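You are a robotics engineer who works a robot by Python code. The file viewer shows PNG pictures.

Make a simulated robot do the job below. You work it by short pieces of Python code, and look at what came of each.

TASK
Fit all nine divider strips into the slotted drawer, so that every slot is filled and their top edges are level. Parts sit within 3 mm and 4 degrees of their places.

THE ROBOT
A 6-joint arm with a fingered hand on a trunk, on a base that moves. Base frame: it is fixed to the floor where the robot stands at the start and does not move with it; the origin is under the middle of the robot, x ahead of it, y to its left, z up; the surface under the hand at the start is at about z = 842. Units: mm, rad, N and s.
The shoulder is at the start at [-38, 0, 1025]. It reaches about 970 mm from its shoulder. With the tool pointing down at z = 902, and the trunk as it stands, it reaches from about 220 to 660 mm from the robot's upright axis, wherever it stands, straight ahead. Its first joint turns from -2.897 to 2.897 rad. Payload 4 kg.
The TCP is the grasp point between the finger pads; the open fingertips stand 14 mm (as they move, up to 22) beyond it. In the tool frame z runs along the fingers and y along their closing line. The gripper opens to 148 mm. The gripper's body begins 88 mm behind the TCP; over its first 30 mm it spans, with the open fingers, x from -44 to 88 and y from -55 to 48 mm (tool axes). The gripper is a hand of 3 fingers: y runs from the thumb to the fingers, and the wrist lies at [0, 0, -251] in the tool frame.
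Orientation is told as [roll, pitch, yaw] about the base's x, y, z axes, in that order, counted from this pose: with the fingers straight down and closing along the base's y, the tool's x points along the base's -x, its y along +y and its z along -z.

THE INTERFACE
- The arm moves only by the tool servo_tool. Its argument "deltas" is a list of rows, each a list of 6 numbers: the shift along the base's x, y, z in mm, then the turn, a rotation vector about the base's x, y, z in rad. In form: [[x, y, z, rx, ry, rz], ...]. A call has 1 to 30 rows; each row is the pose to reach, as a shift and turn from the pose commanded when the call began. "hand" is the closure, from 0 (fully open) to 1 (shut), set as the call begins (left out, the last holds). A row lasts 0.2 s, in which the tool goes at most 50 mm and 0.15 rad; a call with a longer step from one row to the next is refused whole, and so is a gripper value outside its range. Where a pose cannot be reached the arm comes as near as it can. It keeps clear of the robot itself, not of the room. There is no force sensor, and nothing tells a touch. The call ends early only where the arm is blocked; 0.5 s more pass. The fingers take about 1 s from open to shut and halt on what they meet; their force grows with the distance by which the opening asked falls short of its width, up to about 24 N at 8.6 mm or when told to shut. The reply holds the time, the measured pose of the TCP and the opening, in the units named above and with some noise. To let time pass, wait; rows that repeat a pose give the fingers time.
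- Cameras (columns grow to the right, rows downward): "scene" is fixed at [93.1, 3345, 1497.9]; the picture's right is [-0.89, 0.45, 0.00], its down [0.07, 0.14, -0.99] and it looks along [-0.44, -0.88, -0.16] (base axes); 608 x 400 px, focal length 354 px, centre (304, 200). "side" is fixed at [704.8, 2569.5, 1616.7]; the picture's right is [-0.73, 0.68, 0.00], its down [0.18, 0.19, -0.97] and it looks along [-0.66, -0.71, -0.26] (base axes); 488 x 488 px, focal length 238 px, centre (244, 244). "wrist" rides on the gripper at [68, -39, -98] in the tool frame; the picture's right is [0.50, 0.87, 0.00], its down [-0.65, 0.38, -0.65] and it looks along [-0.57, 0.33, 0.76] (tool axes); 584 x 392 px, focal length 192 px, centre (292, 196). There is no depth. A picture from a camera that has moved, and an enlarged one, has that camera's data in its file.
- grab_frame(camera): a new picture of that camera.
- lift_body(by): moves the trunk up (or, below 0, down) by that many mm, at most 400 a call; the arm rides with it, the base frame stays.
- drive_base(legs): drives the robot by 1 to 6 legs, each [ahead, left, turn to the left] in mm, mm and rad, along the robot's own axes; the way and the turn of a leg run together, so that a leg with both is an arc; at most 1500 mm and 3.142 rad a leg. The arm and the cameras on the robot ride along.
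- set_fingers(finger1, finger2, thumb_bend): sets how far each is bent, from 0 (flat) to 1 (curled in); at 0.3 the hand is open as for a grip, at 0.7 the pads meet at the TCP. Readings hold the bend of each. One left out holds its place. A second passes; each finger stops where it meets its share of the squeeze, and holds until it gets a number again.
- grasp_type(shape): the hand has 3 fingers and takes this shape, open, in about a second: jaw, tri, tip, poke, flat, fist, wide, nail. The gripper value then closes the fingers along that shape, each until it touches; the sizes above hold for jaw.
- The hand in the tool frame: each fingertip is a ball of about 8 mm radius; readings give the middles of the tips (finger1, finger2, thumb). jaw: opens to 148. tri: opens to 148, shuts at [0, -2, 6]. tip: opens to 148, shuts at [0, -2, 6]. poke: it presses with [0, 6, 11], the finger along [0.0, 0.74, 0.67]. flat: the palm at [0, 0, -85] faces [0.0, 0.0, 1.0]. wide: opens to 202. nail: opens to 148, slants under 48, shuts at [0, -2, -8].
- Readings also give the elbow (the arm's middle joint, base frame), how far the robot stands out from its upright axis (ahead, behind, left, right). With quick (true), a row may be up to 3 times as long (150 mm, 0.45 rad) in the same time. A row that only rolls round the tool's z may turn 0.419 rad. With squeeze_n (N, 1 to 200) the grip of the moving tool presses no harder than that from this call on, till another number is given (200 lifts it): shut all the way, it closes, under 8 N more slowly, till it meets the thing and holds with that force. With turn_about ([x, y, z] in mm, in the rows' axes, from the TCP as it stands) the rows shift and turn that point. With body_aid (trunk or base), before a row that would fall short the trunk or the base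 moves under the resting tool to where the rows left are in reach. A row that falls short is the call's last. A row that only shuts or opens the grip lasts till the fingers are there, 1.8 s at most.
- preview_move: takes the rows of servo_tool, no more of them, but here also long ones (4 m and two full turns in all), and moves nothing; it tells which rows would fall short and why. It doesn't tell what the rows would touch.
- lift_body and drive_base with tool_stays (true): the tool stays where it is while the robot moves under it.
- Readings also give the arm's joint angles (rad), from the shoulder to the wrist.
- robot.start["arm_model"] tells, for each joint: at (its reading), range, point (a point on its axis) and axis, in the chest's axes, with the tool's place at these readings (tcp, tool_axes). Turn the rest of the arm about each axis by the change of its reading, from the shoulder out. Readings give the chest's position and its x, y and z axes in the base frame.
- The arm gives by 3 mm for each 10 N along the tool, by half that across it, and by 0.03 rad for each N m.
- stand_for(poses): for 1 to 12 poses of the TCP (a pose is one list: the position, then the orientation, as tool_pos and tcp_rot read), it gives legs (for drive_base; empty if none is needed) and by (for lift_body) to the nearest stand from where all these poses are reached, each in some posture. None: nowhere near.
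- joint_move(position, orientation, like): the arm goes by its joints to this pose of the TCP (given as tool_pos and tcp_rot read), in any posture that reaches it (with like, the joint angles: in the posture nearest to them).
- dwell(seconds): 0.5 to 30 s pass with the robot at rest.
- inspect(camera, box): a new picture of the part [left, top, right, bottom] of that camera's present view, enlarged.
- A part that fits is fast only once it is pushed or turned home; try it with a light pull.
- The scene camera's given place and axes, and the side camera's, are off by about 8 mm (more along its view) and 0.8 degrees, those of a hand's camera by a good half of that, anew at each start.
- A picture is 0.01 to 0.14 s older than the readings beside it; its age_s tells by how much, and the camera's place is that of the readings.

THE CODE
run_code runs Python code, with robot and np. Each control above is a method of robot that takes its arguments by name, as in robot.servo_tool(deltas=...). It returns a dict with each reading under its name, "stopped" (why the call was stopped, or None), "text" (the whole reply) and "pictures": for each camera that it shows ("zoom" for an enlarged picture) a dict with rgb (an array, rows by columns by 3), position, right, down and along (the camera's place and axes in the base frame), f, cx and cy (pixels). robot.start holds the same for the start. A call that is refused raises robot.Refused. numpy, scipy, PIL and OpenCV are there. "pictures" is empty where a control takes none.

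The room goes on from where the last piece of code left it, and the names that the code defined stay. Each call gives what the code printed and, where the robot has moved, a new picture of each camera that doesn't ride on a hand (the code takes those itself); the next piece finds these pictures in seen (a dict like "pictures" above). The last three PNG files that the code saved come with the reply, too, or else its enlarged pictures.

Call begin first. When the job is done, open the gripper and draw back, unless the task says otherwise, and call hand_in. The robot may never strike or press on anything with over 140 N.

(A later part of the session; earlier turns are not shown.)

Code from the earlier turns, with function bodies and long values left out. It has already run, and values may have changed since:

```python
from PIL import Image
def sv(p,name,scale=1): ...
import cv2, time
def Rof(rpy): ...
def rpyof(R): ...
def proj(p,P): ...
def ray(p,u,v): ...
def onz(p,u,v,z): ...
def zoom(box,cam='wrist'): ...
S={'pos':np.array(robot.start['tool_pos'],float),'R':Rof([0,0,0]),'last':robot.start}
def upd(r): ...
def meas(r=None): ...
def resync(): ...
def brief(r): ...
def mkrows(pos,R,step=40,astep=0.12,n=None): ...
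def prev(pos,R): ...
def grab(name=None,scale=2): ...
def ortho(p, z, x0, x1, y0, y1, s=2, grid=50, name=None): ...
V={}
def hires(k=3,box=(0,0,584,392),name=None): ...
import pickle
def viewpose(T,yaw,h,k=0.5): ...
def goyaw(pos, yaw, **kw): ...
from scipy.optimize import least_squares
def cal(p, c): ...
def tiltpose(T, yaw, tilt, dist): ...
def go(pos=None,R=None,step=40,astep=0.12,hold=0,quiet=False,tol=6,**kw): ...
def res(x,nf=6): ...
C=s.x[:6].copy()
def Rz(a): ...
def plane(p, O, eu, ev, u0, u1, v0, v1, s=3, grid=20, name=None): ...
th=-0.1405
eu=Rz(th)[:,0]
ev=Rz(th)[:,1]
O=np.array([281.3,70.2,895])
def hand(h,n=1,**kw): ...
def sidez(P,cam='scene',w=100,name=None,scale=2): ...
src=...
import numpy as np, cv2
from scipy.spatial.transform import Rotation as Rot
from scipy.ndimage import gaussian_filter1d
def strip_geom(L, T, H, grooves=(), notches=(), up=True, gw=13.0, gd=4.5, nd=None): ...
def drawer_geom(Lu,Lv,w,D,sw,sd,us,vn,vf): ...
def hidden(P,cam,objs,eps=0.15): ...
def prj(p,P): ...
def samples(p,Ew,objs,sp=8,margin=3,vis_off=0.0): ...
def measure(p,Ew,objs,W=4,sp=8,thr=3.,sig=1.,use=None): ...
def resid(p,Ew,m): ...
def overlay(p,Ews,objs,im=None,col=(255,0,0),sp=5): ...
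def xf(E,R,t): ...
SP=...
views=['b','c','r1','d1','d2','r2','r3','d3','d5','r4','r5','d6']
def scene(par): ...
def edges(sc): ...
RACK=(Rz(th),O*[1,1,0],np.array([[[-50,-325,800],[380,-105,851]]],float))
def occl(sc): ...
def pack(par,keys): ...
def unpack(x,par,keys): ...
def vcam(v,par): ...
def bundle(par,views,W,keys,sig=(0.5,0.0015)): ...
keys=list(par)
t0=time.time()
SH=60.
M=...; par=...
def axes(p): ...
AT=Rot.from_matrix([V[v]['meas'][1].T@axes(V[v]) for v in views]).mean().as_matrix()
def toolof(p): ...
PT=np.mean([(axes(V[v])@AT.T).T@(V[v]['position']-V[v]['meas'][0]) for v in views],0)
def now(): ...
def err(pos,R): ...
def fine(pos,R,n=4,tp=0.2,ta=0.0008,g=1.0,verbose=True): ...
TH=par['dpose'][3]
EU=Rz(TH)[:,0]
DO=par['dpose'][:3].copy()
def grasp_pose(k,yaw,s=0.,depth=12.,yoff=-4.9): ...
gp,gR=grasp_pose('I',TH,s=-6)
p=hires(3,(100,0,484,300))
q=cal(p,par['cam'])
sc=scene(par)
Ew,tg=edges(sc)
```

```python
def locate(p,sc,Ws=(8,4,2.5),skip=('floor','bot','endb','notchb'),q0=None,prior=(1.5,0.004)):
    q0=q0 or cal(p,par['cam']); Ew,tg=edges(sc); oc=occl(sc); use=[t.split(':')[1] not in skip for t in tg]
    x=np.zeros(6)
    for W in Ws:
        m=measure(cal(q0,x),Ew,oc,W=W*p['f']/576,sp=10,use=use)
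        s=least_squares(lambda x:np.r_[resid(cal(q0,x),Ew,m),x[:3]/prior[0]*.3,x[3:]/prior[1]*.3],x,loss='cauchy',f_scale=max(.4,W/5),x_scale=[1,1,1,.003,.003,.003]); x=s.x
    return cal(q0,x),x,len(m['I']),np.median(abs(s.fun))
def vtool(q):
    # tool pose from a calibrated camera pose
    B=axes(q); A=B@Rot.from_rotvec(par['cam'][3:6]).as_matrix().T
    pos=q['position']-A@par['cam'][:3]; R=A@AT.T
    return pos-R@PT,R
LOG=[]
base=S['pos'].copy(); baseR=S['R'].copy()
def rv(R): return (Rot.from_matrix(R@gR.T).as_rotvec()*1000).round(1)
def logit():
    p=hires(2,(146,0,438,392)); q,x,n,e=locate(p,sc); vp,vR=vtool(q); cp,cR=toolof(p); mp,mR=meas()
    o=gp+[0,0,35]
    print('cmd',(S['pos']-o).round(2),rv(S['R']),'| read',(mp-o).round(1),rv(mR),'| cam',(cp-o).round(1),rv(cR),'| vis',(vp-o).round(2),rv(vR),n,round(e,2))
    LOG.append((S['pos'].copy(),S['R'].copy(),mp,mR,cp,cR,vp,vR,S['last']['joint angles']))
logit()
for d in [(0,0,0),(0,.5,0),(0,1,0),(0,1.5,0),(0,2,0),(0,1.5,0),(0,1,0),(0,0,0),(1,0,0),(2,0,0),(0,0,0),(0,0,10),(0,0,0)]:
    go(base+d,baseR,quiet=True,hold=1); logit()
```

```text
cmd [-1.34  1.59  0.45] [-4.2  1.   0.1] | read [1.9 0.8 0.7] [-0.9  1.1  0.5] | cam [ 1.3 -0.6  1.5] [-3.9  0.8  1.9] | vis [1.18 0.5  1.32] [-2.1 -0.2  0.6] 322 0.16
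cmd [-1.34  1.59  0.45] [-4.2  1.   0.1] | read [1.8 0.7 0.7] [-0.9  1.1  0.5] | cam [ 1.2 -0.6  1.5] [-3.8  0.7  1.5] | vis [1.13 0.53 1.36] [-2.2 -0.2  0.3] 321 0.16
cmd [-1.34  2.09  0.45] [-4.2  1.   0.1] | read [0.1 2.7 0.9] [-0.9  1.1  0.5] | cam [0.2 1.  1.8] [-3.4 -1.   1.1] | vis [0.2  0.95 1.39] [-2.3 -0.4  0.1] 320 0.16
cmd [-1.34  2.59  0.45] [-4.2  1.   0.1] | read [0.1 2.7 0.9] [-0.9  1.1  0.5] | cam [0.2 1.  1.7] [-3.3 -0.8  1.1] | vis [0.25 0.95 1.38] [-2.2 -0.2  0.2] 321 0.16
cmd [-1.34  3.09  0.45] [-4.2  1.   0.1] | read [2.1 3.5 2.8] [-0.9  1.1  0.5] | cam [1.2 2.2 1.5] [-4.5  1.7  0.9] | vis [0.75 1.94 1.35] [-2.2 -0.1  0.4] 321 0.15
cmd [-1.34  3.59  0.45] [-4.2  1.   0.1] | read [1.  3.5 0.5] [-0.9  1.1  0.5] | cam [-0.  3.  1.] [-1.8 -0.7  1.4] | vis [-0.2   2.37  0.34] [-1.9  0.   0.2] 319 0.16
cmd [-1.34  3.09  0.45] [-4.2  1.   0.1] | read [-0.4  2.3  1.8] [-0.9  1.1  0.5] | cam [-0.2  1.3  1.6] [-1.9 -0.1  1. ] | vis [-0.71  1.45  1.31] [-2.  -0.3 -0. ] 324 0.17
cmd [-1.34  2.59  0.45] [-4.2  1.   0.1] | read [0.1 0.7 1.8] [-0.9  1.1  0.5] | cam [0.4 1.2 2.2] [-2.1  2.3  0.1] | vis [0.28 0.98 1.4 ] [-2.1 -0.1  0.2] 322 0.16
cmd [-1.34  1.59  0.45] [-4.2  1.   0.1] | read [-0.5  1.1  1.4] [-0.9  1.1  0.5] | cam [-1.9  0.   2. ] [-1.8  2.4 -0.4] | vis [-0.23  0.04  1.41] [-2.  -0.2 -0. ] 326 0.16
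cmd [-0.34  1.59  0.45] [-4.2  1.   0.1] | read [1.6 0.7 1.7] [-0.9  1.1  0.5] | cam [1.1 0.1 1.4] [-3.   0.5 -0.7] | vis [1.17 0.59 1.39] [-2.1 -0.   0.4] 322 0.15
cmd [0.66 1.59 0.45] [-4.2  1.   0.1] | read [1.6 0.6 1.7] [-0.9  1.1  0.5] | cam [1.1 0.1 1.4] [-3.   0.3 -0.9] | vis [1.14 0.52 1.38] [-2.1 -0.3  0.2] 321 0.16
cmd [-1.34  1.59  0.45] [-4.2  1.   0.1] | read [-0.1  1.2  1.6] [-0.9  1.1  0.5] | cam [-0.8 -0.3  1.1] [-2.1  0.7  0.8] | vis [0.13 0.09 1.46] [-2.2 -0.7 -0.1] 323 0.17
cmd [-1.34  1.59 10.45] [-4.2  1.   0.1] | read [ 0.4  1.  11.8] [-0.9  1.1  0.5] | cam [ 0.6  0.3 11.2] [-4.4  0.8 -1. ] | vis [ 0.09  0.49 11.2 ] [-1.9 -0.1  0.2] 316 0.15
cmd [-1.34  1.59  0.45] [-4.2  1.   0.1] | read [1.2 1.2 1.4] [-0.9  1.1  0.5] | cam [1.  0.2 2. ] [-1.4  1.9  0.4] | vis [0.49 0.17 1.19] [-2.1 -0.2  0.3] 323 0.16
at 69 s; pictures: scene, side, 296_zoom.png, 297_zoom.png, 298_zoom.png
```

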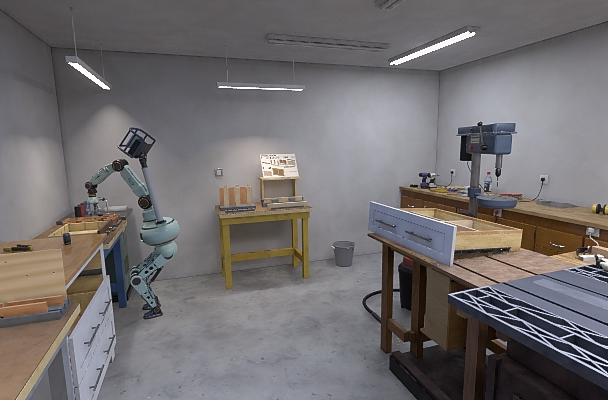

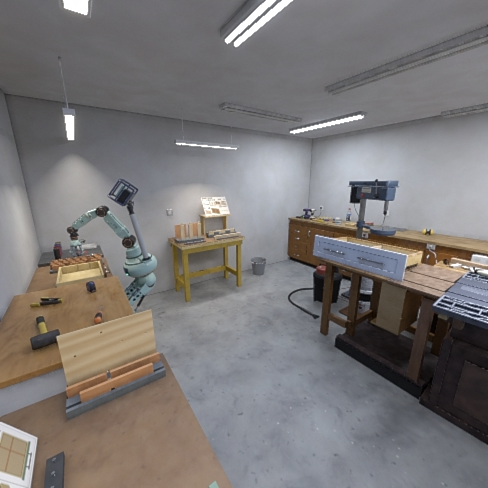

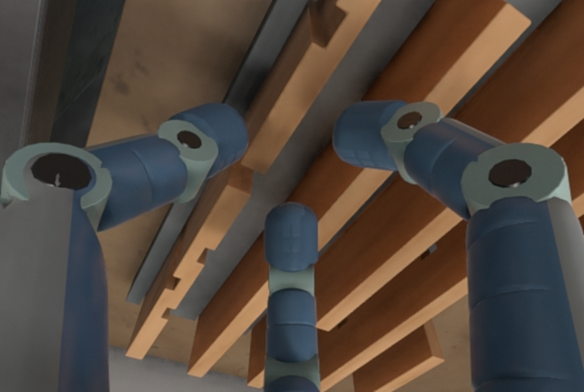

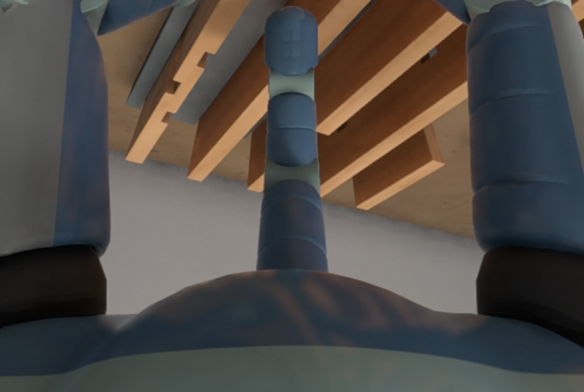

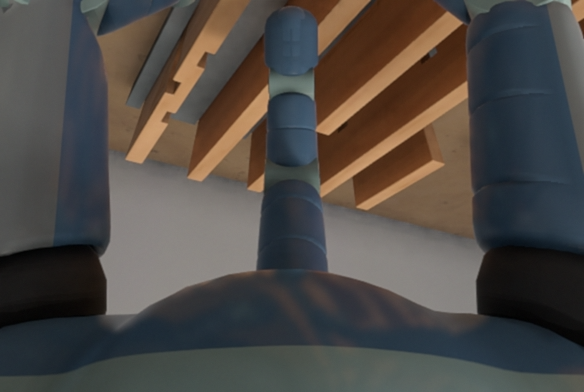

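```python
for l in LOG: print(l[-1])
def logit(k=1):
    p=grab() if k==1 else hires(2,(146,0,438,392)); q,x,n,e=locate(p,sc,Ws=(12,6,4.5) if k==1 else (8,4,2.5)); vp,vR=vtool(q); cp,cR=toolof(p); mp,mR=meas()
    o=gp+[0,0,35]
    print('cmd',(S['pos']-o).round(2),rv(S['R']),'| read',(mp-o).round(1),rv(mR),'| vis',(vp-o).round(2),rv(vR),S['last']['joint angles'])
    LOG.append((S['pos'].copy(),S['R'].copy(),mp,mR,cp,cR,vp,vR,S['last']['joint angles']))
for a in list(range(0,22,2))+list(range(18,-3,-2)):
    go(base,Rz(a/1000)@baseR,quiet=True,hold=2); logit()
print()
for a in list(np.arange(0,4.1,.4))+list(np.arange(3.6,-.5,-.4)):
    go(base+[0,a,0],baseR,quiet=True,hold=2); logit()
grab('w.png',1);
```

```text
5, -2.059]
[0.56, 0.291, 0.0, 1.758, 0.12, 0.935, -2.059]
[0.56, 0.29, 0.0, 1.761, 0.12, 0.934, -2.059]
[0.56, 0.29, 0.0, 1.761, 0.12, 0.935, -2.059]
[0.559, 0.29, 0.0, 1.761, 0.12, 0.935, -2.058]
[0.559, 0.288, 0.0, 1.766, 0.12, 0.93, -2.058]
[0.56, 0.288, 0.0, 1.765, 0.122, 0.932, -2.059]
[0.56, 0.29, 0.0, 1.761, 0.12, 0.935, -2.059]
[0.562, 0.29, 0.0, 1.761, 0.122, 0.935, -2.061]
[0.56, 0.291, 0.0, 1.758, 0.12, 0.937, -2.059]
[0.56, 0.291, 0.0, 1.758, 0.12, 0.935, -2.059]
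[0.562, 0.291, 0.0, 1.759, 0.122, 0.935, -2.061]
[0.564, 0.278, 0.0, 1.749, 0.12, 0.96, -2.059]
[0.562, 0.291, 0.0, 1.759, 0.122, 0.935, -2.061]
cmd [-1.34  1.59  0.45] [-4.2  1.   0.1] | read [0.9 1.3 1.5] [-0.9  1.1  0.5] | vis [0.1  0.24 1.52] [-2.8  0.9  0.7] [0.562, 0.29, 0.0, 1.759, 0.122, 0.935, -2.061]
cmd [-1.34  1.59  0.45] [-4.2  1.   2.1] | read [0.9 1.3 1.4] [-0.9  1.1  0.5] | vis [0.08 0.25 1.52] [-2.8  1.   0.8] [0.562, 0.29, 0.0, 1.759, 0.122, 0.935, -2.061]
cmd [-1.34  1.59  0.45] [-4.2  1.   4.1] | read [0.9 1.3 1.4] [-0.9  1.1  0.5] | vis [0.07 0.25 1.52] [-2.8  1.   0.7] [0.562, 0.29, 0.0, 1.759, 0.122, 0.935, -2.061]
cmd [-1.34  1.59  0.45] [-4.2  1.   6.1] | read [0.9 1.3 1.5] [0.3 2.  9.5] | vis [-0.02  0.21  1.66] [-3.4  0.4  8.9] [0.562, 0.29, 0.0, 1.759, 0.122, 0.935, -2.07]
cmd [-1.34  1.59  0.45] [-4.3  1.   8.1] | read [0.9 1.3 1.5] [0.3 2.  9.5] | vis [-0.02  0.21  1.65] [-3.3  0.4  8.9] [0.562, 0.29, 0.0, 1.759, 0.122, 0.935, -2.07]
cmd [-1.34  1.59  0.45] [-4.3  1.  10.1] | read [0.9 1.3 1.5] [0.3 2.  9.5] | vis [-0.01  0.21  1.63] [-3.3  0.4  9. ] [0.562, 0.29, 0.0, 1.759, 0.122, 0.935, -2.07]
cmd [-1.34  1.59  0.45] [-4.3  1.  12.1] | read [0.9 1.3 1.5] [0.3 2.  9.5] | vis [-0.02  0.2   1.65] [-3.4  0.4  8.9] [0.562, 0.29, 0.0, 1.759, 0.122, 0.935, -2.07]
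cmd [-1.34  1.59  0.45] [-4.3  1.  14.1] | read [0.9 1.3 1.5] [-3.7  2.5 18.5] | vis [0.02 0.22 1.6 ] [-3.1  0.6 17.7] [0.562, 0.29, 0.0, 1.759, 0.122, 0.935, -2.079]
cmd [-1.34  1.59  0.45] [-4.3  1.  16.1] | read [0.9 1.3 1.5] [-3.7  2.5 18.5] | vis [-0.03  0.21  1.64] [-3.3  0.2 17.7] [0.562, 0.29, 0.0, 1.759, 0.122, 0.935, -2.079]
cmd [-1.34  1.59  0.45] [-4.3  1.  18.1] | read [0.9 1.3 1.5] [-3.7  2.5 18.5] | vis [-0.03  0.21  1.64] [-3.4  0.1 17.6] [0.562, 0.29, 0.0, 1.759, 0.122, 0.935, -2.079]
cmd [-1.34  1.59  0.45] [-4.3  1.  20.1] | read [0.9 1.3 1.5] [-3.7  2.5 18.5] | vis [-0.02  0.2   1.62] [-3.3  0.3 17.6] [0.562, 0.29, 0.0, 1.759, 0.122, 0.935, -2.079]
cmd [-1.34  1.59  0.45] [-4.3  1.  18.1] | read [0.9 1.3 1.5] [-3.7  2.5 18.5] | vis [-0.03  0.21  1.63] [-3.3  0.2 17.7] [0.562, 0.29, 0.0, 1.759, 0.122, 0.935, -2.079]
cmd [-1.34  1.59  0.45] [-4.3  1.  16.1] | read [0.9 1.3 1.5] [-3.7  2.5 18.5] | vis [-0.03  0.21  1.63] [-3.3  0.2 17.6] [0.562, 0.29, 0.0, 1.759, 0.122, 0.935, -2.079]
cmd [-1.34  1.59  0.45] [-4.3  1.  14.1] | read [0.9 1.3 1.5] [-3.7  2.5 18.5] | vis [-0.03  0.21  1.63] [-3.3  0.2 17.6] [0.562, 0.29, 0.0, 1.759, 0.122, 0.935, -2.079]
cmd [-1.34  1.59  0.45] [-4.3  1.  12.1] | read [0.9 1.3 1.5] [-3.7  2.5 18.5] | vis [-0.03  0.2   1.64] [-3.3  0.2 17.6] [0.562, 0.29, 0.0, 1.759, 0.122, 0.935, -2.079]
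cmd [-1.34  1.59  0.45] [-4.3  1.  10.1] | read [1.  1.3 1.5] [-3.   0.4  9.5] | vis [-0.02  0.21  1.66] [-3.4  0.2  8.4] [0.562, 0.29, 0.0, 1.759, 0.122, 0.935, -2.07]
cmd [-1.34  1.59  0.45] [-4.3  1.   8.1] | read [0.9 1.3 1.5] [-3.   0.4  9.5] | vis [-0.    0.19  1.66] [-3.4  0.3  9. ] [0.562, 0.29, 0.0, 1.759, 0.122, 0.935, -2.07]
cmd [-1.34  1.59  0.45] [-4.2  1.   6.1] | read [0.9 1.3 1.5] [-3.   0.4  9.5] | vis [-0.01  0.21  1.66] [-3.4  0.3  9. ] [0.562, 0.29, 0.0, 1.759, 0.122, 0.935, -2.07]
cmd [-1.34  1.59  0.45] [-4.2  1.   4.1] | read [0.9 1.3 1.5] [-3.   0.4  9.5] | vis [-0.    0.2   1.66] [-3.4  0.3  8.9] [0.562, 0.29, 0.0, 1.759, 0.122, 0.935, -2.07]
cmd [-1.34  1.59  0.45] [-4.2  1.   2.1] | read [0.9 1.3 1.5] [-3.   0.4  9.5] | vis [0.   0.21 1.65] [-3.4  0.3  9. ] [0.562, 0.29, 0.0, 1.759, 0.122, 0.935, -2.07]
cmd [-1.34  1.59  0.45] [-4.2  1.   0.1] | read [0.9 1.3 1.5] [-0.9  1.1  1.5] | vis [0.11 0.25 1.52] [-2.9  0.9  0.8] [0.562, 0.29, 0.0, 1.759, 0.122, 0.935, -2.061]
cmd [-1.34  1.59  0.45] [-4.2  1.  -1.9] | read [0.9 1.3 1.5] [-0.9  1.1  1.5] | vis [0.12 0.24 1.53] [-2.9  0.9  0.8] [0.562, 0.29, 0.0, 1.759, 0.122, 0.935, -2.061]

cmd [-1.34  1.59  0.45] [-4.2  1.   0.1] | read [1.  1.3 1.5] [-0.9  1.1  1.5] | vis [0.12 0.24 1.53] [-2.9  0.8  0.8] [0.562, 0.29, 0.0, 1.759, 0.122, 0.935, -2.061]
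cmd [-1.34  1.99  0.45] [-4.2  1.   0.1] | read [1.  1.3 1.5] [-0.9  1.1  1.5] | vis [0.12 0.25 1.52] [-2.9  0.9  0.8] [0.562, 0.29, 0.0, 1.759, 0.122, 0.935, -2.061]
cmd [-1.34  2.39  0.45] [-4.2  1.   0.1] | read [0.9 1.5 0.8] [-0.9  1.1  1.5] | vis [0.58 1.16 1.53] [-2.9  1.1  1. ] [0.559, 0.29, 0.0, 1.759, 0.12, 0.935, -2.058]
cmd [-1.34  2.79  0.45] [-4.2  1.   0.1] | read [0.9 1.5 0.8] [-0.9  1.1  1.5] | vis [0.56 1.13 1.55] [-2.9  0.9  0.8] [0.559, 0.29, 0.0, 1.759, 0.12, 0.935, -2.059]
cmd [-1.34  3.19  0.45] [-4.2  1.   0.1] | read [0.9 1.5 0.8] [-0.9  1.1  1.5] | vis [0.57 1.12 1.54] [-2.9  0.9  0.7] [0.56, 0.29, 0.0, 1.759, 0.12, 0.935, -2.059]
cmd [-1.34  3.59  0.45] [-4.2  1.   0.1] | read [0.4 2.6 1.4] [-0.9  1.1  1.5] | vis [0.98 2.02 1.62] [-3.1  0.6  0.6] [0.557, 0.29, 0.0, 1.761, 0.12, 0.935, -2.056]
cmd [-1.34  3.99  0.45] [-4.2  1.   0.1] | read [0.4 2.6 1.4] [-0.9  1.1  1.5] | vis [0.96 2.   1.62] [-3.2  0.5  0.4] [0.557, 0.29, 0.0, 1.761, 0.12, 0.934, -2.056]
cmd [-1.34  4.39  0.45] [-4.2  1.   0.1] | read [0.3 3.4 0.6] [-0.9  1.1  1.5] | vis [0.07 2.43 1.61] [-3.1  0.7  0.5] [0.557, 0.288, 0.0, 1.765, 0.12, 0.934, -2.056]
cmd [-1.34  4.79  0.45] [-4.2  1.   0.1] | read [1.3 4.4 1.7] [-0.9  1.1  1.5] | vis [0.51 3.35 1.63] [-3.1  0.7  0.6] [0.555, 0.288, 0.0, 1.765, 0.12, 0.934, -2.054]
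cmd [-1.34  5.19  0.45] [-4.2  1.   0.1] | read [1.3 4.3 1.7] [-0.9  1.1  1.5] | vis [0.51 3.33 1.65] [-3.2  0.7  0.5] [0.555, 0.288, 0.0, 1.765, 0.12, 0.934, -2.054]
cmd [-1.34  5.59  0.45] [-4.2  1.   0.1] | read [-1.   5.2  1. ] [-0.9  1.1  1.5] | vis [-0.52  3.85  1.6 ] [-3.2  0.4  0.4] [0.555, 0.284, 0.0, 1.768, 0.12, 0.932, -2.054]
cmd [-1.34  5.19  0.45] [-4.2  1.   0.1] | read [-0.8  5.2  1.1] [-0.9  1.1  1.5] | vis [-0.34  3.79  1.61] [-3.1  0.6  0.6] [0.555, 0.284, 0.0, 1.768, 0.12, 0.932, -2.054]
cmd [-1.34  4.79  0.45] [-4.2  1.   0.1] | read [0.8 3.5 1.9] [-0.9  1.1  1.5] | vis [0.59 3.33 1.66] [-3.1  0.8  0.6] [0.555, 0.288, 0.0, 1.765, 0.12, 0.934, -2.054]
cmd [-1.34  4.39  0.45] [-4.2  1.   0.1] | read [0.7 3.6 1.9] [-0.9  1.1  1.5] | vis [0.51 3.35 1.63] [-3.2  0.7  0.5] [0.555, 0.288, 0.0, 1.765, 0.12, 0.934, -2.054]
cmd [-1.34  3.99  0.45] [-4.2  1.   0.1] | read [1. 3. 1.] [-0.9  1.1  1.5] | vis [0.09 2.4  1.61] [-3.   0.7  0.5] [0.557, 0.288, 0.0, 1.765, 0.12, 0.934, -2.056]
cmd [-1.34  3.59  0.45] [-4.2  1.   0.1] | read [1. 3. 1.] [-0.9  1.1  1.5] | vis [0.09 2.45 1.61] [-3.   0.7  0.6] [0.557, 0.288, 0.0, 1.765, 0.12, 0.934, -2.056]
cmd [-1.34  3.19  0.45] [-4.2  1.   0.1] | read [0.1 1.5 2.3] [-0.9  1.1  1.5] | vis [0.43 1.66 1.66] [-2.9  0.9  0.7] [0.559, 0.29, 0.0, 1.761, 0.12, 0.934, -2.058]
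cmd [-1.34  2.79  0.45] [-4.2  1.   0.1] | read [0.1 1.5 2.3] [-0.9  1.1  1.5] | vis [0.47 1.72 1.65] [-2.8  1.   0.9] [0.559, 0.29, 0.0, 1.761, 0.12, 0.934, -2.058]
cmd [-1.34  2.39  0.45] [-4.2  1.   0.1] | read [-1.3  1.3  1.5] [-0.9  1.1  1.5] | vis [0.   0.77 1.65] [-2.8  0.9  0.6] [0.56, 0.29, 0.0, 1.761, 0.122, 0.934, -2.059]
cmd [-1.34  1.99  0.45] [-4.2  1.   0.1] | read [1.4 1.3 1.5] [-0.9  1.1  1.5] | vis [0.82 0.36 1.71] [-3.1  0.5  0.4] [0.56, 0.291, 0.0, 1.758, 0.12, 0.935, -2.059]
cmd [-1.34  1.59  0.45] [-4.2  1.   0.1] | read [1.4 1.2 1.5] [-0.9  1.1  1.5] | vis [0.83 0.33 1.69] [-3.1  0.5  0.4] [0.56, 0.291, 0.0, 1.758, 0.12, 0.935, -2.059]
cmd [-1.34  1.19  0.45] [-4.2  1.   0.1] | read [0.8 1.1 1.7] [-0.9  1.1  1.5] | vis [ 0.37 -0.58  1.7 ] [-3.1  0.3  0.3] [0.562, 0.291, 0.0, 1.758, 0.122, 0.935, -2.061]
at 100 s; pictures: scene, side, w.png
```

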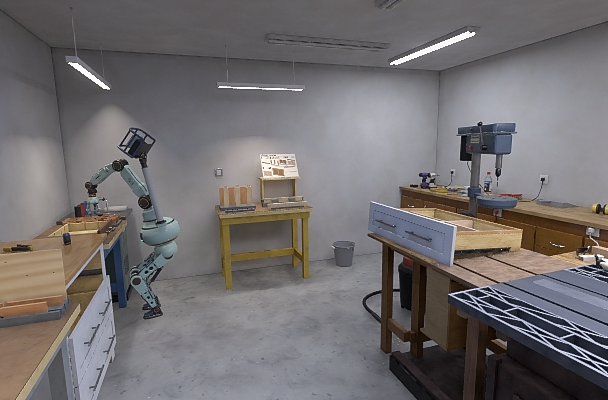

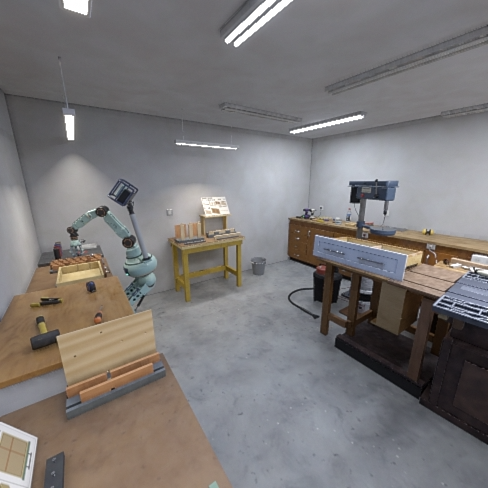

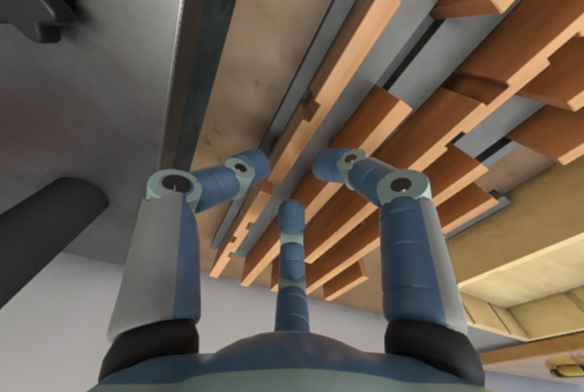

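```python
def vnow(sc,k=1):
    p=grab() if k==1 else hires(2,(146,0,438,392))
    q,x,n,e=locate(p,sc,Ws=(12,6,4.5) if k==1 else (8,4,2.5)); return vtool(q)+(q,n,e)
def vfine(pos,R,sc,n=3,tp=0.65,ta=0.0055,verbose=True):
    for i in range(n+1):
        vp,vR,q,m,e=vnow(sc); dp=pos-vp; dr=Rot.from_matrix(R@vR.T).as_rotvec()
        if verbose: print(' vfine',dp.round(2),(dr*1000).round(1),m,round(e,2))
        if (abs(dp).max()<tp and abs(dr).max()<ta) or i==n: break
        dr=np.where(abs(dr)<ta,0,dr*.8); dp=np.where(abs(dp)<tp*.6,0,dp*.8)
        go(S['pos']+dp,Rot.from_rotvec(dr).as_matrix()@S['R'],quiet=True,hold=2)
    return q
vfine(gp+[0,0,35],gR,sc)
go(S['pos']-[0,0,20],step=8,hold=1); vfine(gp+[0,0,15],gR,sc)
go(S['pos']-[0,0,15],step=5,hold=1); vfine(gp,gR,sc,n=1)
hires(3,(150,50,434,300),'h.png');
```

```text
vfine [-0.37  0.58 -1.7 ] [ 3.1 -0.3 -0.3] 280 0.22
 vfine [-0.86 -0.37 -0.66] [ 3.1 -0.6 -0.6] 277 0.22
 vfine [0.48 0.09 0.39] [ 2.8 -0.7 -0.6] 282 0.22
t 102.0 pos [389.9, -248.9, 895.7] rot [-0.001, 0.001, -0.135] w 34.0 stop None
 vfine [ 1.25 -0.35  0.71] [ 2.3 -0.8 -0.9] 286 0.21
 vfine [ 0.05 -0.87 -0.4 ] [ 2.5 -0.6 -0.6] 283 0.22
 vfine [-0.91 -0.41  0.59] [ 2.5 -0.6 -0.6] 285 0.22
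 vfine [ 0.47  0.01 -0.39] [ 2.5 -0.7 -0.5] 283 0.21
t 105.1 pos [391.4, -250.6, 881.7] rot [-0.001, 0.001, -0.135] w 34.0 stop None
 vfine [ 0.15  0.18 -0.32] [ 2.4 -0.5 -0.6] 294 0.23
at 105 s; pictures: scene, side, h.png
```

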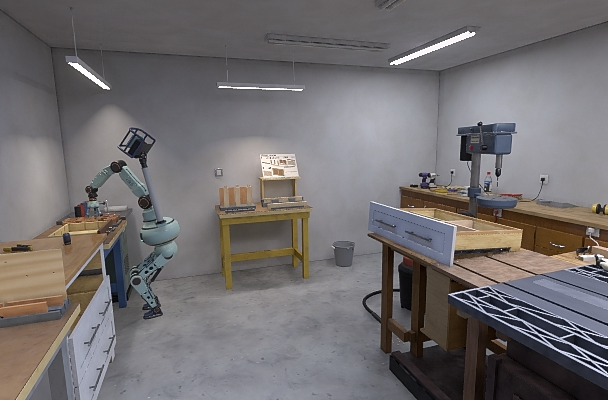

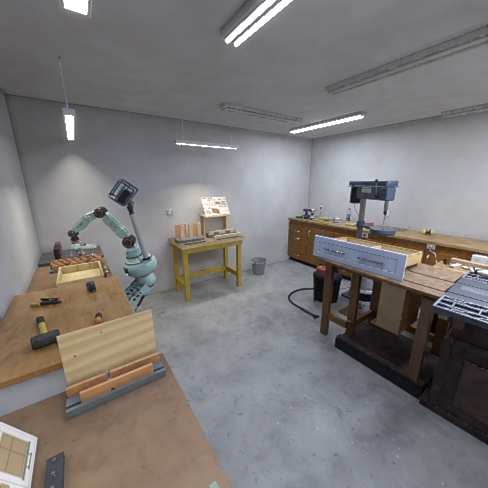

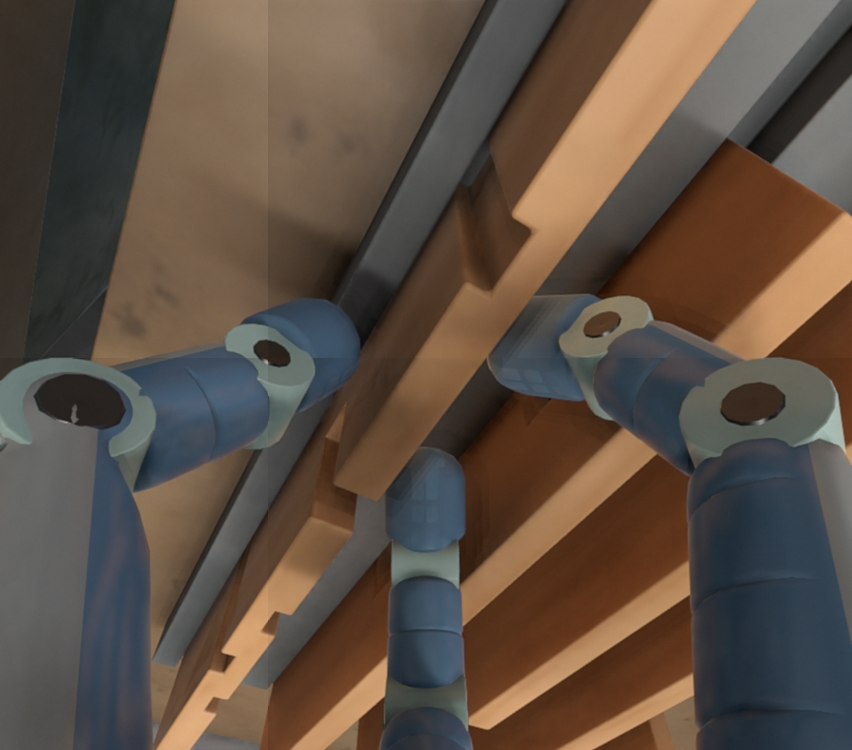

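```python
hand(0.85,3); hand(1.0,5)
upd(robot.dwell(seconds=.5))
vp,vR,q,n,e=vnow(sc); print((vp-gp).round(2),rv(vR))
hires(3,(150,50,434,300),'h.png');
go(S['pos']+[0,0,8],step=3,hold=3); print(S['last']['fingertips'])
hires(3,(150,0,434,330),'h2.png');
```

```text
hand 0.85 w 20.9 bend [0.64, 0.64, 0.64] tips [[16.0, 9.8, 5.7], [-16.1, 9.6, 5.8], [-0.1, -19.4, 6.0]] pos [391.3, -250.5, 881.9] [-0.001, 0.001, -0.135] None
hand 1.0 w 12.9 bend [0.71, 0.71, 0.65] tips [[2.5, 3.6, 3.6], [-6.8, 6.5, 3.1], [0.3, -17.1, 4.9]] pos [391.3, -250.6, 881.3] [-0.001, 0.001, -0.134] None
[-0.83  1.3  -1.26] [ 0.4 -1.3 -1.1]
t 109.5 pos [393.1, -251.0, 888.6] rot [-0.001, 0.001, -0.134] w 12.9 stop None
[[2.5, 3.6, 3.6], [-6.8, 6.5, 3.1], [0.5, -15.5, 5.3]]
at 110 s; pictures: scene, side, h.png, h2.png
```

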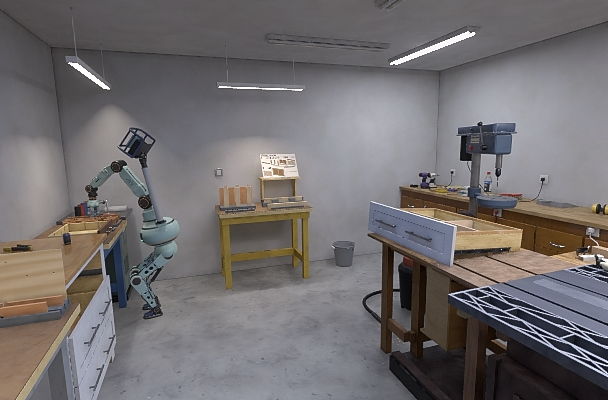

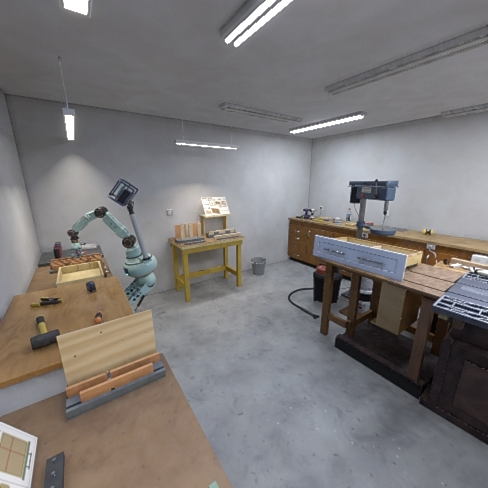

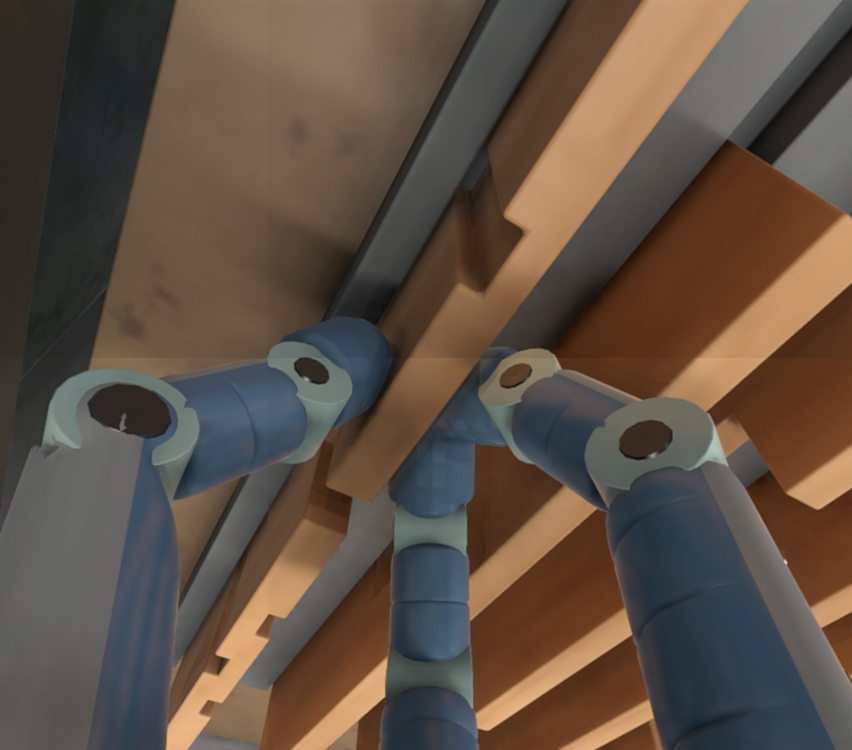

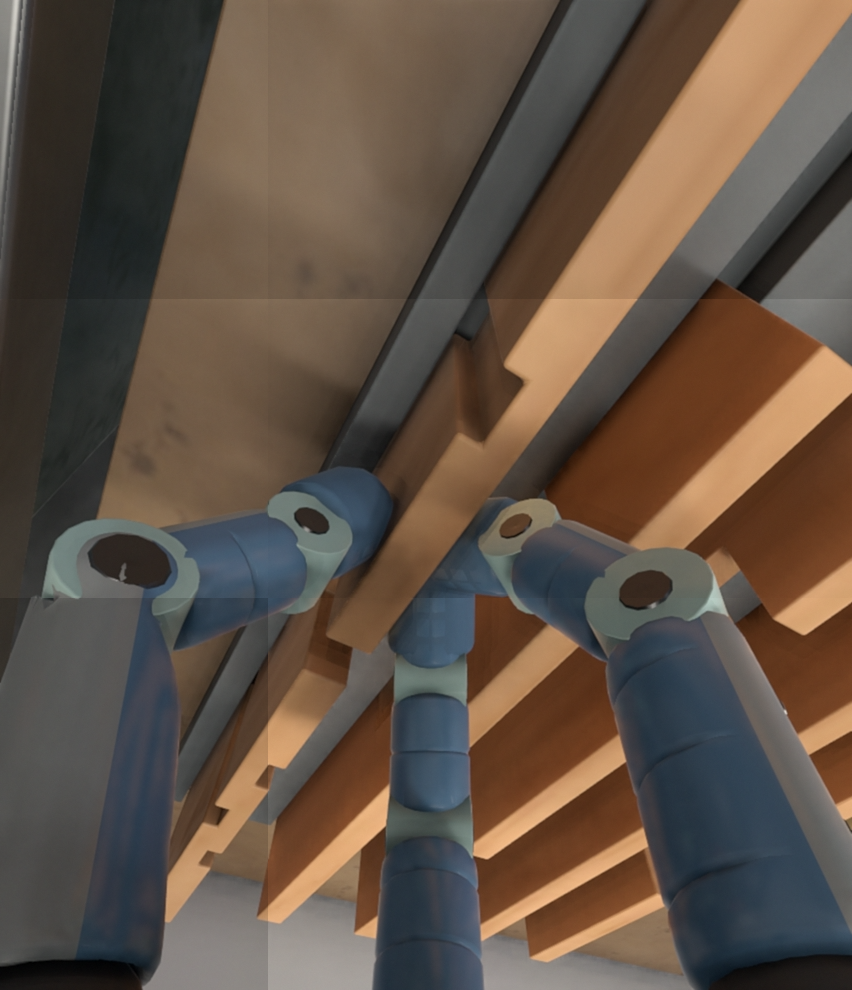

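```python
go(S['pos']-[0,0,8],step=3,hold=2)
hand(0.77,5)
go(S['pos']+[0,0,45],step=10,hold=1)
def sf(f1=None,f2=None,t=None):
    kw={k:float(v) for k,v in (('finger1',f1),('finger2',f2),('thumb_bend',t)) if v is not None}
    r=upd(robot.set_fingers(**kw)); print('sf',kw,'w',r['width'],'bend',r['bend'],'tips',r['fingertips'],r['stopped']); return r
for f,t in [(0.54,0.6),(0.54,0.65),(0.52,0.68),(0.5,0.7),(0.5,0.73),(0.5,0.76),(0.5,0.8),(0.54,0.65)]:
    sf(f,f,t)
grab('w.png');
```

```text
t 110.6 pos [391.8, -251.2, 882.4] rot [-0.001, 0.001, -0.134] w 12.9 stop None
hand 0.77 w 34.5 bend [0.61, 0.61, 0.61] tips [[20.4, 13.4, 5.7], [-21.9, 11.8, 6.1], [-0.6, -25.1, 5.7]] pos [391.8, -251.2, 882.7] [-0.001, 0.001, -0.135] None
t 113.8 pos [391.9, -249.9, 926.1] rot [-0.001, 0.001, -0.135] w 34.5 stop None
sf {'finger1': 0.54, 'finger2': 0.54, 'thumb_bend': 0.6} w 40.2 bend [0.54, 0.54, 0.6] tips [[32.3, 17.8, 5.8], [-31.2, 18.4, 5.8], [-0.2, -26.7, 5.4]] None
sf {'finger1': 0.54, 'finger2': 0.54, 'thumb_bend': 0.65} w 33.1 bend [0.54, 0.54, 0.65] tips [[32.3, 17.8, 5.8], [-31.2, 18.4, 5.8], [0.2, -16.6, 6.2]] None
sf {'finger1': 0.52, 'finger2': 0.52, 'thumb_bend': 0.68} w 33.4 bend [0.52, 0.52, 0.68] tips [[36.7, 20.8, 6.7], [-36.1, 21.3, 6.2], [0.0, -11.8, 5.8]] None
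sf {'finger1': 0.5, 'finger2': 0.5, 'thumb_bend': 0.7} w 33.8 bend [0.5, 0.5, 0.7] tips [[38.1, 22.3, 5.4], [-38.1, 22.0, 5.9], [0.1, -7.6, 5.3]] None
sf {'finger1': 0.5, 'finger2': 0.5, 'thumb_bend': 0.73} w 31.3 bend [0.5, 0.5, 0.72] tips [[38.1, 22.3, 5.4], [-38.1, 22.0, 5.9], [0.1, -3.0, 3.0]] None
sf {'finger1': 0.5, 'finger2': 0.5, 'thumb_bend': 0.76} w 28.4 bend [0.5, 0.5, 0.81] tips [[38.1, 22.3, 5.4], [-38.1, 22.0, 5.9], [-0.7, 5.1, -4.4]] None
sf {'finger1': 0.5, 'finger2': 0.5, 'thumb_bend': 0.8} w 28.9 bend [0.5, 0.5, 0.82] tips [[38.1, 22.3, 5.4], [-38.1, 22.0, 5.9], [0.1, 12.2, -13.7]] None
sf {'finger1': 0.54, 'finger2': 0.54, 'thumb_bend': 0.65} w 32.8 bend [0.54, 0.54, 0.65] tips [[33.3, 19.0, 5.6], [-32.7, 18.6, 5.9], [0.2, -16.5, 5.4]] None
at 122 s; pictures: scene, side, w.png
```

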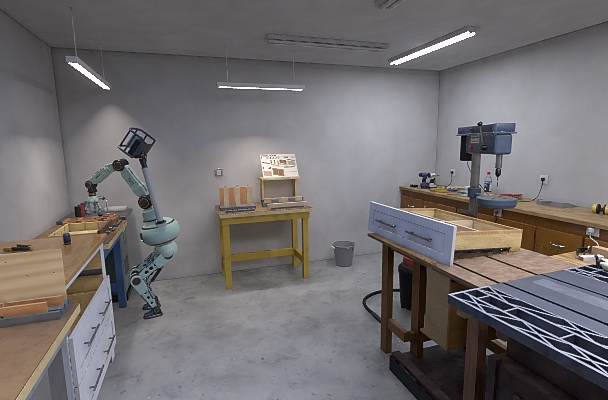

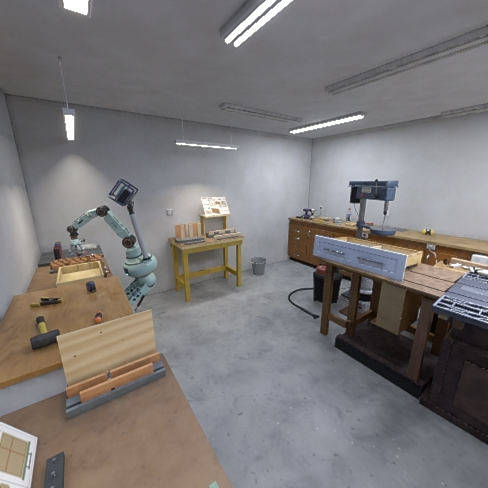

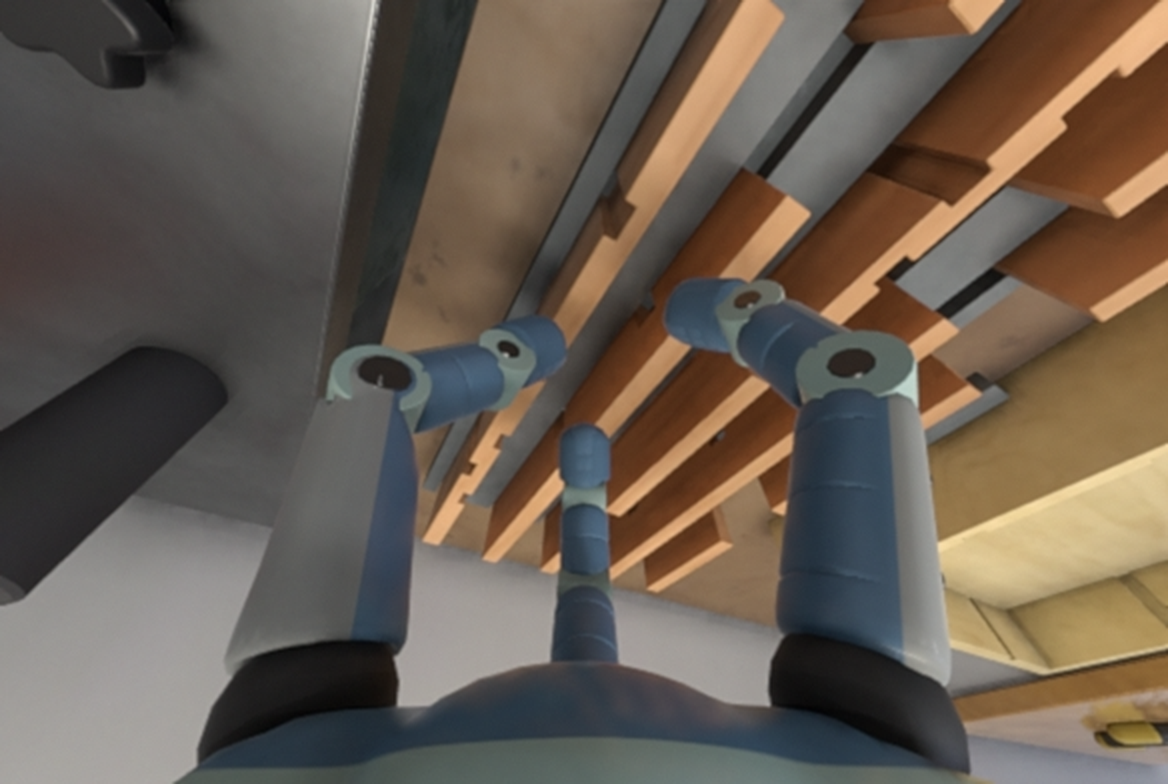

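```python
SKIP=('floor',)
def fitobj(q,sc,k,Ws=(8,4,2.5),prior=(3,3,3,.03,.03,.03),skip=('notchb',),sp=8,piv=(0,0,-12),thr=3.):
    # pose of object k with the camera q fixed
    R,t,E,tg,Bx=sc[k]; use=[a not in skip for a in tg]; x=np.zeros(6); piv=np.array(piv,float); prior=np.array(prior)
    def pose(x):
        R2=R@Rot.from_rotvec(x[3:]).as_matrix(); return R2,t+R@(piv+x[:3])-R2@piv
    for W in Ws:
        s2=dict(sc); s2[k]=pose(x)+(E,tg,Bx)
        m=measure(q,xf(E,*pose(x)),occl(s2),W=W*q['f']/576,sp=sp,use=use,thr=thr)
        if m is None or len(m['I'])<8: return sc[k],x,0,9.
        s=least_squares(lambda x:np.r_[resid(q,xf(E,*pose(x)),m),x/prior*.3],x,loss='cauchy',f_scale=max(.4,W/5),x_scale=[1,1,1,.005,.005,.005]); x=s.x
    return pose(x)+(E,tg,Bx),x,len(m['I']),np.median(abs(s.fun))
def locate(p,sc,Ws=(8,4,2.5),skip=('floor','bot','endb','notchb'),q0=None,prior=(1.5,0.004),excl=(),only=None):
    q0=q0 or cal(p,par['cam']); Ew,tg=edges(sc); oc=occl(sc)
    use=[t.split(':')[1] not in skip and t.split(':')[0] not in excl and (only is None or t.split(':')[0] in only) for t in tg]
    x=np.zeros(6)
    for W in Ws:
        m=measure(cal(q0,x),Ew,oc,W=W*p['f']/576,sp=10,use=use)
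        s=least_squares(lambda x:np.r_[resid(cal(q0,x),Ew,m),x[:3]/prior[0]*.3,x[3:]/prior[1]*.3],x,loss='cauchy',f_scale=max(.4,W/5),x_scale=[1,1,1,.003,.003,.003]); x=s.x
    return cal(q0,x),x,len(m['I']),np.median(abs(s.fun))
def uvz(P): return (np.asarray(P)-DO)@Rz(TH)
def desc(o):
    R,t=o[:2]; e=Rot.from_matrix(Rz(TH).T@R).as_euler('xyz')
    return 'uvz %s roll %.1f pitch %.1f yaw %.1f mrad'%(uvz(t).round(2),e[0]*1e3,e[1]*1e3,e[2]*1e3)
def show(q,sc,name='o.png',keys=None):
    Ew=np.concatenate([xf(o[2],o[0],o[1]) for k,o in sc.items() if keys is None or k in keys])
    Image.fromarray(overlay(q,[Ew],occl(sc),col=(0,255,255),sp=5)).save(name)
p=hires(2,(146,0,438,392)); q,_,n,e=locate(p,sc,excl=('I',)); print(desc(sc['I']))
sc['I'],x,n,e=fitobj(q,sc,'I',skip=('bot','endb','notchb'),prior=(3,3,.3,.03,.002,.005)); print(desc(sc['I']),n,e)
def grasp_pose(k,yaw,s=0.,depth=12.,yoff=4.):
    R=Rof([0,0,yaw]); c=sc[k][1]+sc[k][0]@np.array([s,0,-depth])
    return c-R@np.array([0,yoff,6]),R
gp,gR=grasp_pose('I',TH,s=-12,depth=13); print(gp)
sf(.54,.54,.66)
go(gp+[0,0,25],gR,hold=2); vfine(gp+[0,0,25],gR,sc,n=2)
go(S['pos']-[0,0,25],step=6,hold=2); vfine(gp,gR,sc,n=1)
hires(3,(150,50,434,300),'h.png');
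sf(.59,.59,.70)
sf(.59,.59,.74)
hires(3,(150,50,434,300),'h2.png');
```

```text
uvz [ 159.86 -306.72   -8.26] roll -5.3 pitch 0.0 yaw 0.0 mrad
uvz [ 160.48 -306.41   -8.34] roll -0.3 pitch -2.8 yaw -0.4 mrad 141 0.062395986241698016
[ 385.55527444 -258.36441681  880.45694033]
sf {'finger1': 0.54, 'finger2': 0.54, 'thumb_bend': 0.66} w 32.6 bend [0.54, 0.54, 0.66] tips [[33.3, 19.0, 5.6], [-32.7, 18.6, 5.9], [-0.2, -15.2, 6.3]] None
t 124.1 pos [386.4, -258.5, 906.3] rot [-0.001, 0.001, -0.135] w 32.6 stop None
 vfine [-0.77  1.37 -0.59] [ 3.4 -0.4 -0.9] 280 0.22
 vfine [-1.08  0.38  0.44] [ 3.4 -0.6 -0.7] 279 0.22
 vfine [-0.24 -0.08 -0.56] [ 3.3 -0.8 -1.1] 278 0.22
t 127.0 pos [385.7, -258.2, 881.0] rot [-0.001, 0.001, -0.135] w 32.6 stop None
 vfine [ 0.59  1.03 -0.56] [ 3.1 -1.1 -1.1] 301 0.25
 vfine [ 0.11  0.13 -0.57] [ 3.3 -1.1 -1.3] 298 0.26
sf {'finger1': 0.59, 'finger2': 0.59, 'thumb_bend': 0.7} w 18.4 bend [0.59, 0.6, 0.7] tips [[23.7, 13.1, 5.8], [-23.4, 13.9, 6.3], [-0.2, -9.0, 6.2]] None
sf {'finger1': 0.59, 'finger2': 0.59, 'thumb_bend': 0.74} w 18.8 bend [0.57, 0.58, 0.71] tips [[25.0, 18.4, 7.4], [-22.7, 18.2, 6.4], [-0.1, -2.9, 2.5]] None
at 130 s; pictures: scene, side, h.png, h2.png
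```

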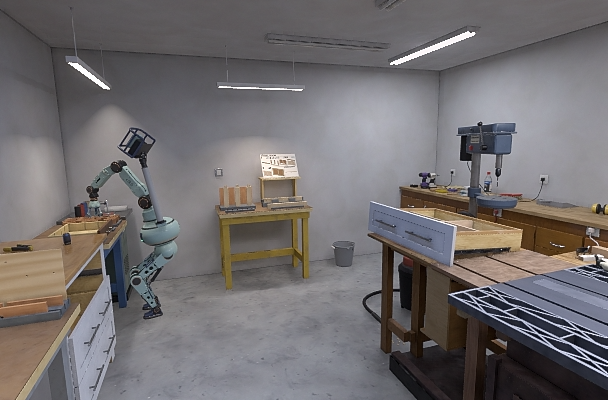

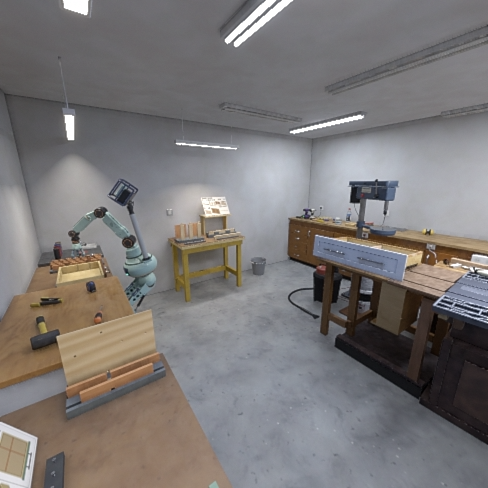

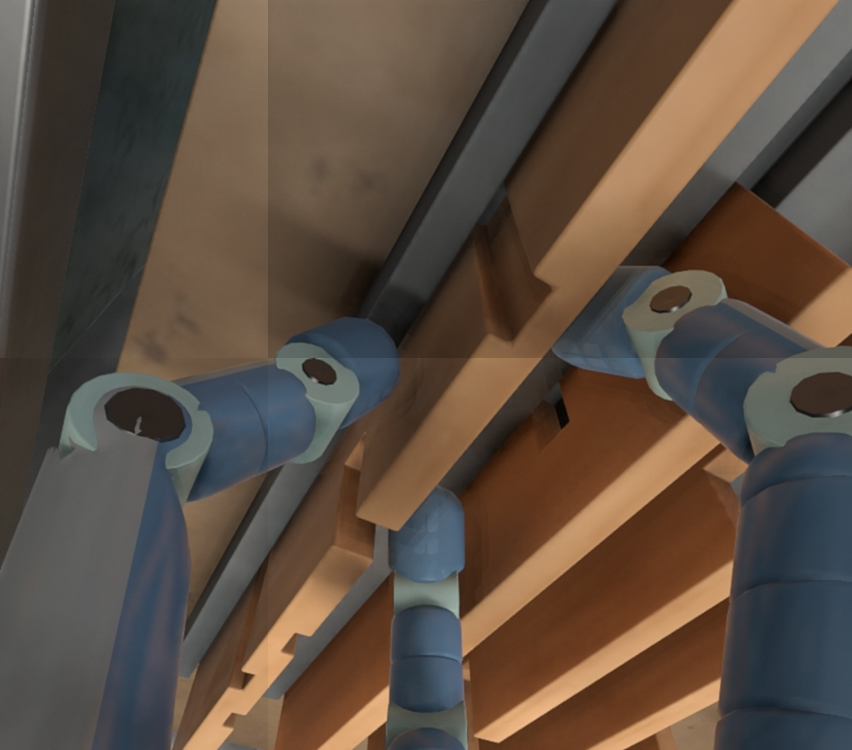

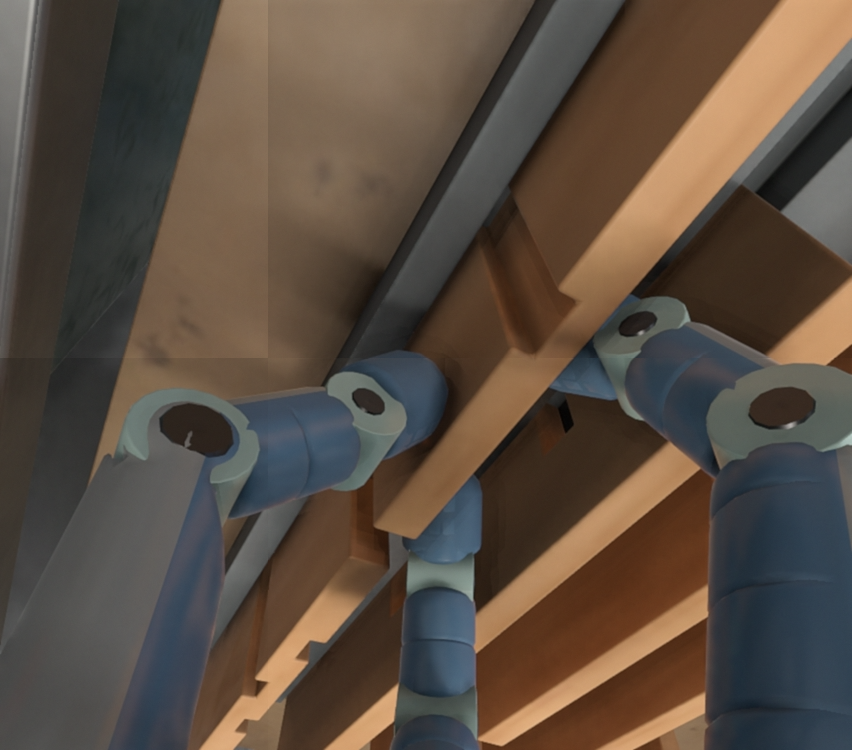

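```python
sf(.59,.59,.69); sf(.56,.56,.66)
sf(.60,.60,.695)
sf(.63,.63,.71)
def state(k,kk=2,box=(146,0,438,392),Ws=(10,5,2.5),skip=('notchb',),name=None,only=None,prior=(3,3,3,.03,.03,.03),cprior=(1.5,0.004),verbose=True):
    # picture -> camera pose from the fixed things, then the pose of the held strip k
    p=hires(kk,box); q0=cal(p,par['cam'])
    if S.get('held')==k:
        tp,tR=vtool(q0); sc[k]=(tR@S['hR'],tp+tR@S['ht'])+sc[k][2:]
    sc[k],x,n,e=fitobj(q0,sc,k,Ws=Ws,skip=skip,prior=prior)
    tp,tR=vtool(q0); S['hR']=tR.T@sc[k][0]; S['ht']=tR.T@(sc[k][1]-tp)
    q,cx_,n2,e2=locate(p,sc,excl=(k,),only=only,prior=cprior)
    tp,tR=vtool(q); sc[k]=(tR@S['hR'],tp+tR@S['ht'])+sc[k][2:]; S['held']=k; S['tp'],S['tR']=tp,tR; S['q']=q
    if verbose:
        print(k,desc(sc[k]),'| n',n,round(e,2),'cam n',n2,round(e2,2))
        print('   in hand',S['ht'].round(2),'change',x[:3].round(2),(x[3:]*1e3).round(1))
    if name: show(q,sc,name)
    return q
S['held']=None
state('I',skip=('bot','endb','notchb'))
go(S['pos']+[0,0,8],step=3,hold=3); print(S['last']['fingertips'])
state('I',skip=('bot','endb','notchb'),name='o.png');
```

```text
sf {'finger1': 0.59, 'finger2': 0.59, 'thumb_bend': 0.69} w 20.2 bend [0.57, 0.58, 0.72] tips [[25.7, 20.7, 7.2], [-22.9, 20.3, 5.3], [-0.4, -3.8, 2.9]] None
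sf {'finger1': 0.56, 'finger2': 0.56, 'thumb_bend': 0.66} w 28.2 bend [0.56, 0.56, 0.65] tips [[28.7, 18.4, 6.1], [-29.0, 17.9, 5.8], [0.6, -14.7, 6.0]] None
sf {'finger1': 0.6, 'finger2': 0.6, 'thumb_bend': 0.695} w 17.6 bend [0.61, 0.61, 0.69] tips [[21.4, 13.0, 4.8], [-22.2, 13.2, 5.3], [-0.6, -9.9, 5.8]] None
sf {'finger1': 0.63, 'finger2': 0.63, 'thumb_bend': 0.71} w 14.3 bend [0.61, 0.61, 0.7] tips [[19.2, 13.8, 8.7], [-19.5, 14.3, 9.0], [-0.5, -8.3, 6.6]] None
I uvz [ 160.36 -306.52   -8.4 ] roll 12.3 pitch -4.1 yaw -2.3 mrad | n 194 0.1 cam n 177 0.3
   in hand [-12.11   3.23  -5.78] change [ 0.83 -0.69 -0.17] [12.8  0.6  0.1]
t 135.9 pos [387.0, -256.9, 889.1] rot [-0.001, 0.001, -0.135] w 17.9 stop None
[[23.4, 11.8, 5.6], [-22.8, 12.1, 6.4], [0.8, -11.2, 4.8]]
I uvz [ 161.55 -309.55    1.23] roll 58.0 pitch 12.4 yaw -2.1 mrad | n 202 0.1 cam n 189 0.27
   in hand [-12.59  -0.3   -8.38] change [ 0.3  -2.93  2.66] [47.2 16.2 -1.2]
at 136 s; pictures: scene, side, o.png
```

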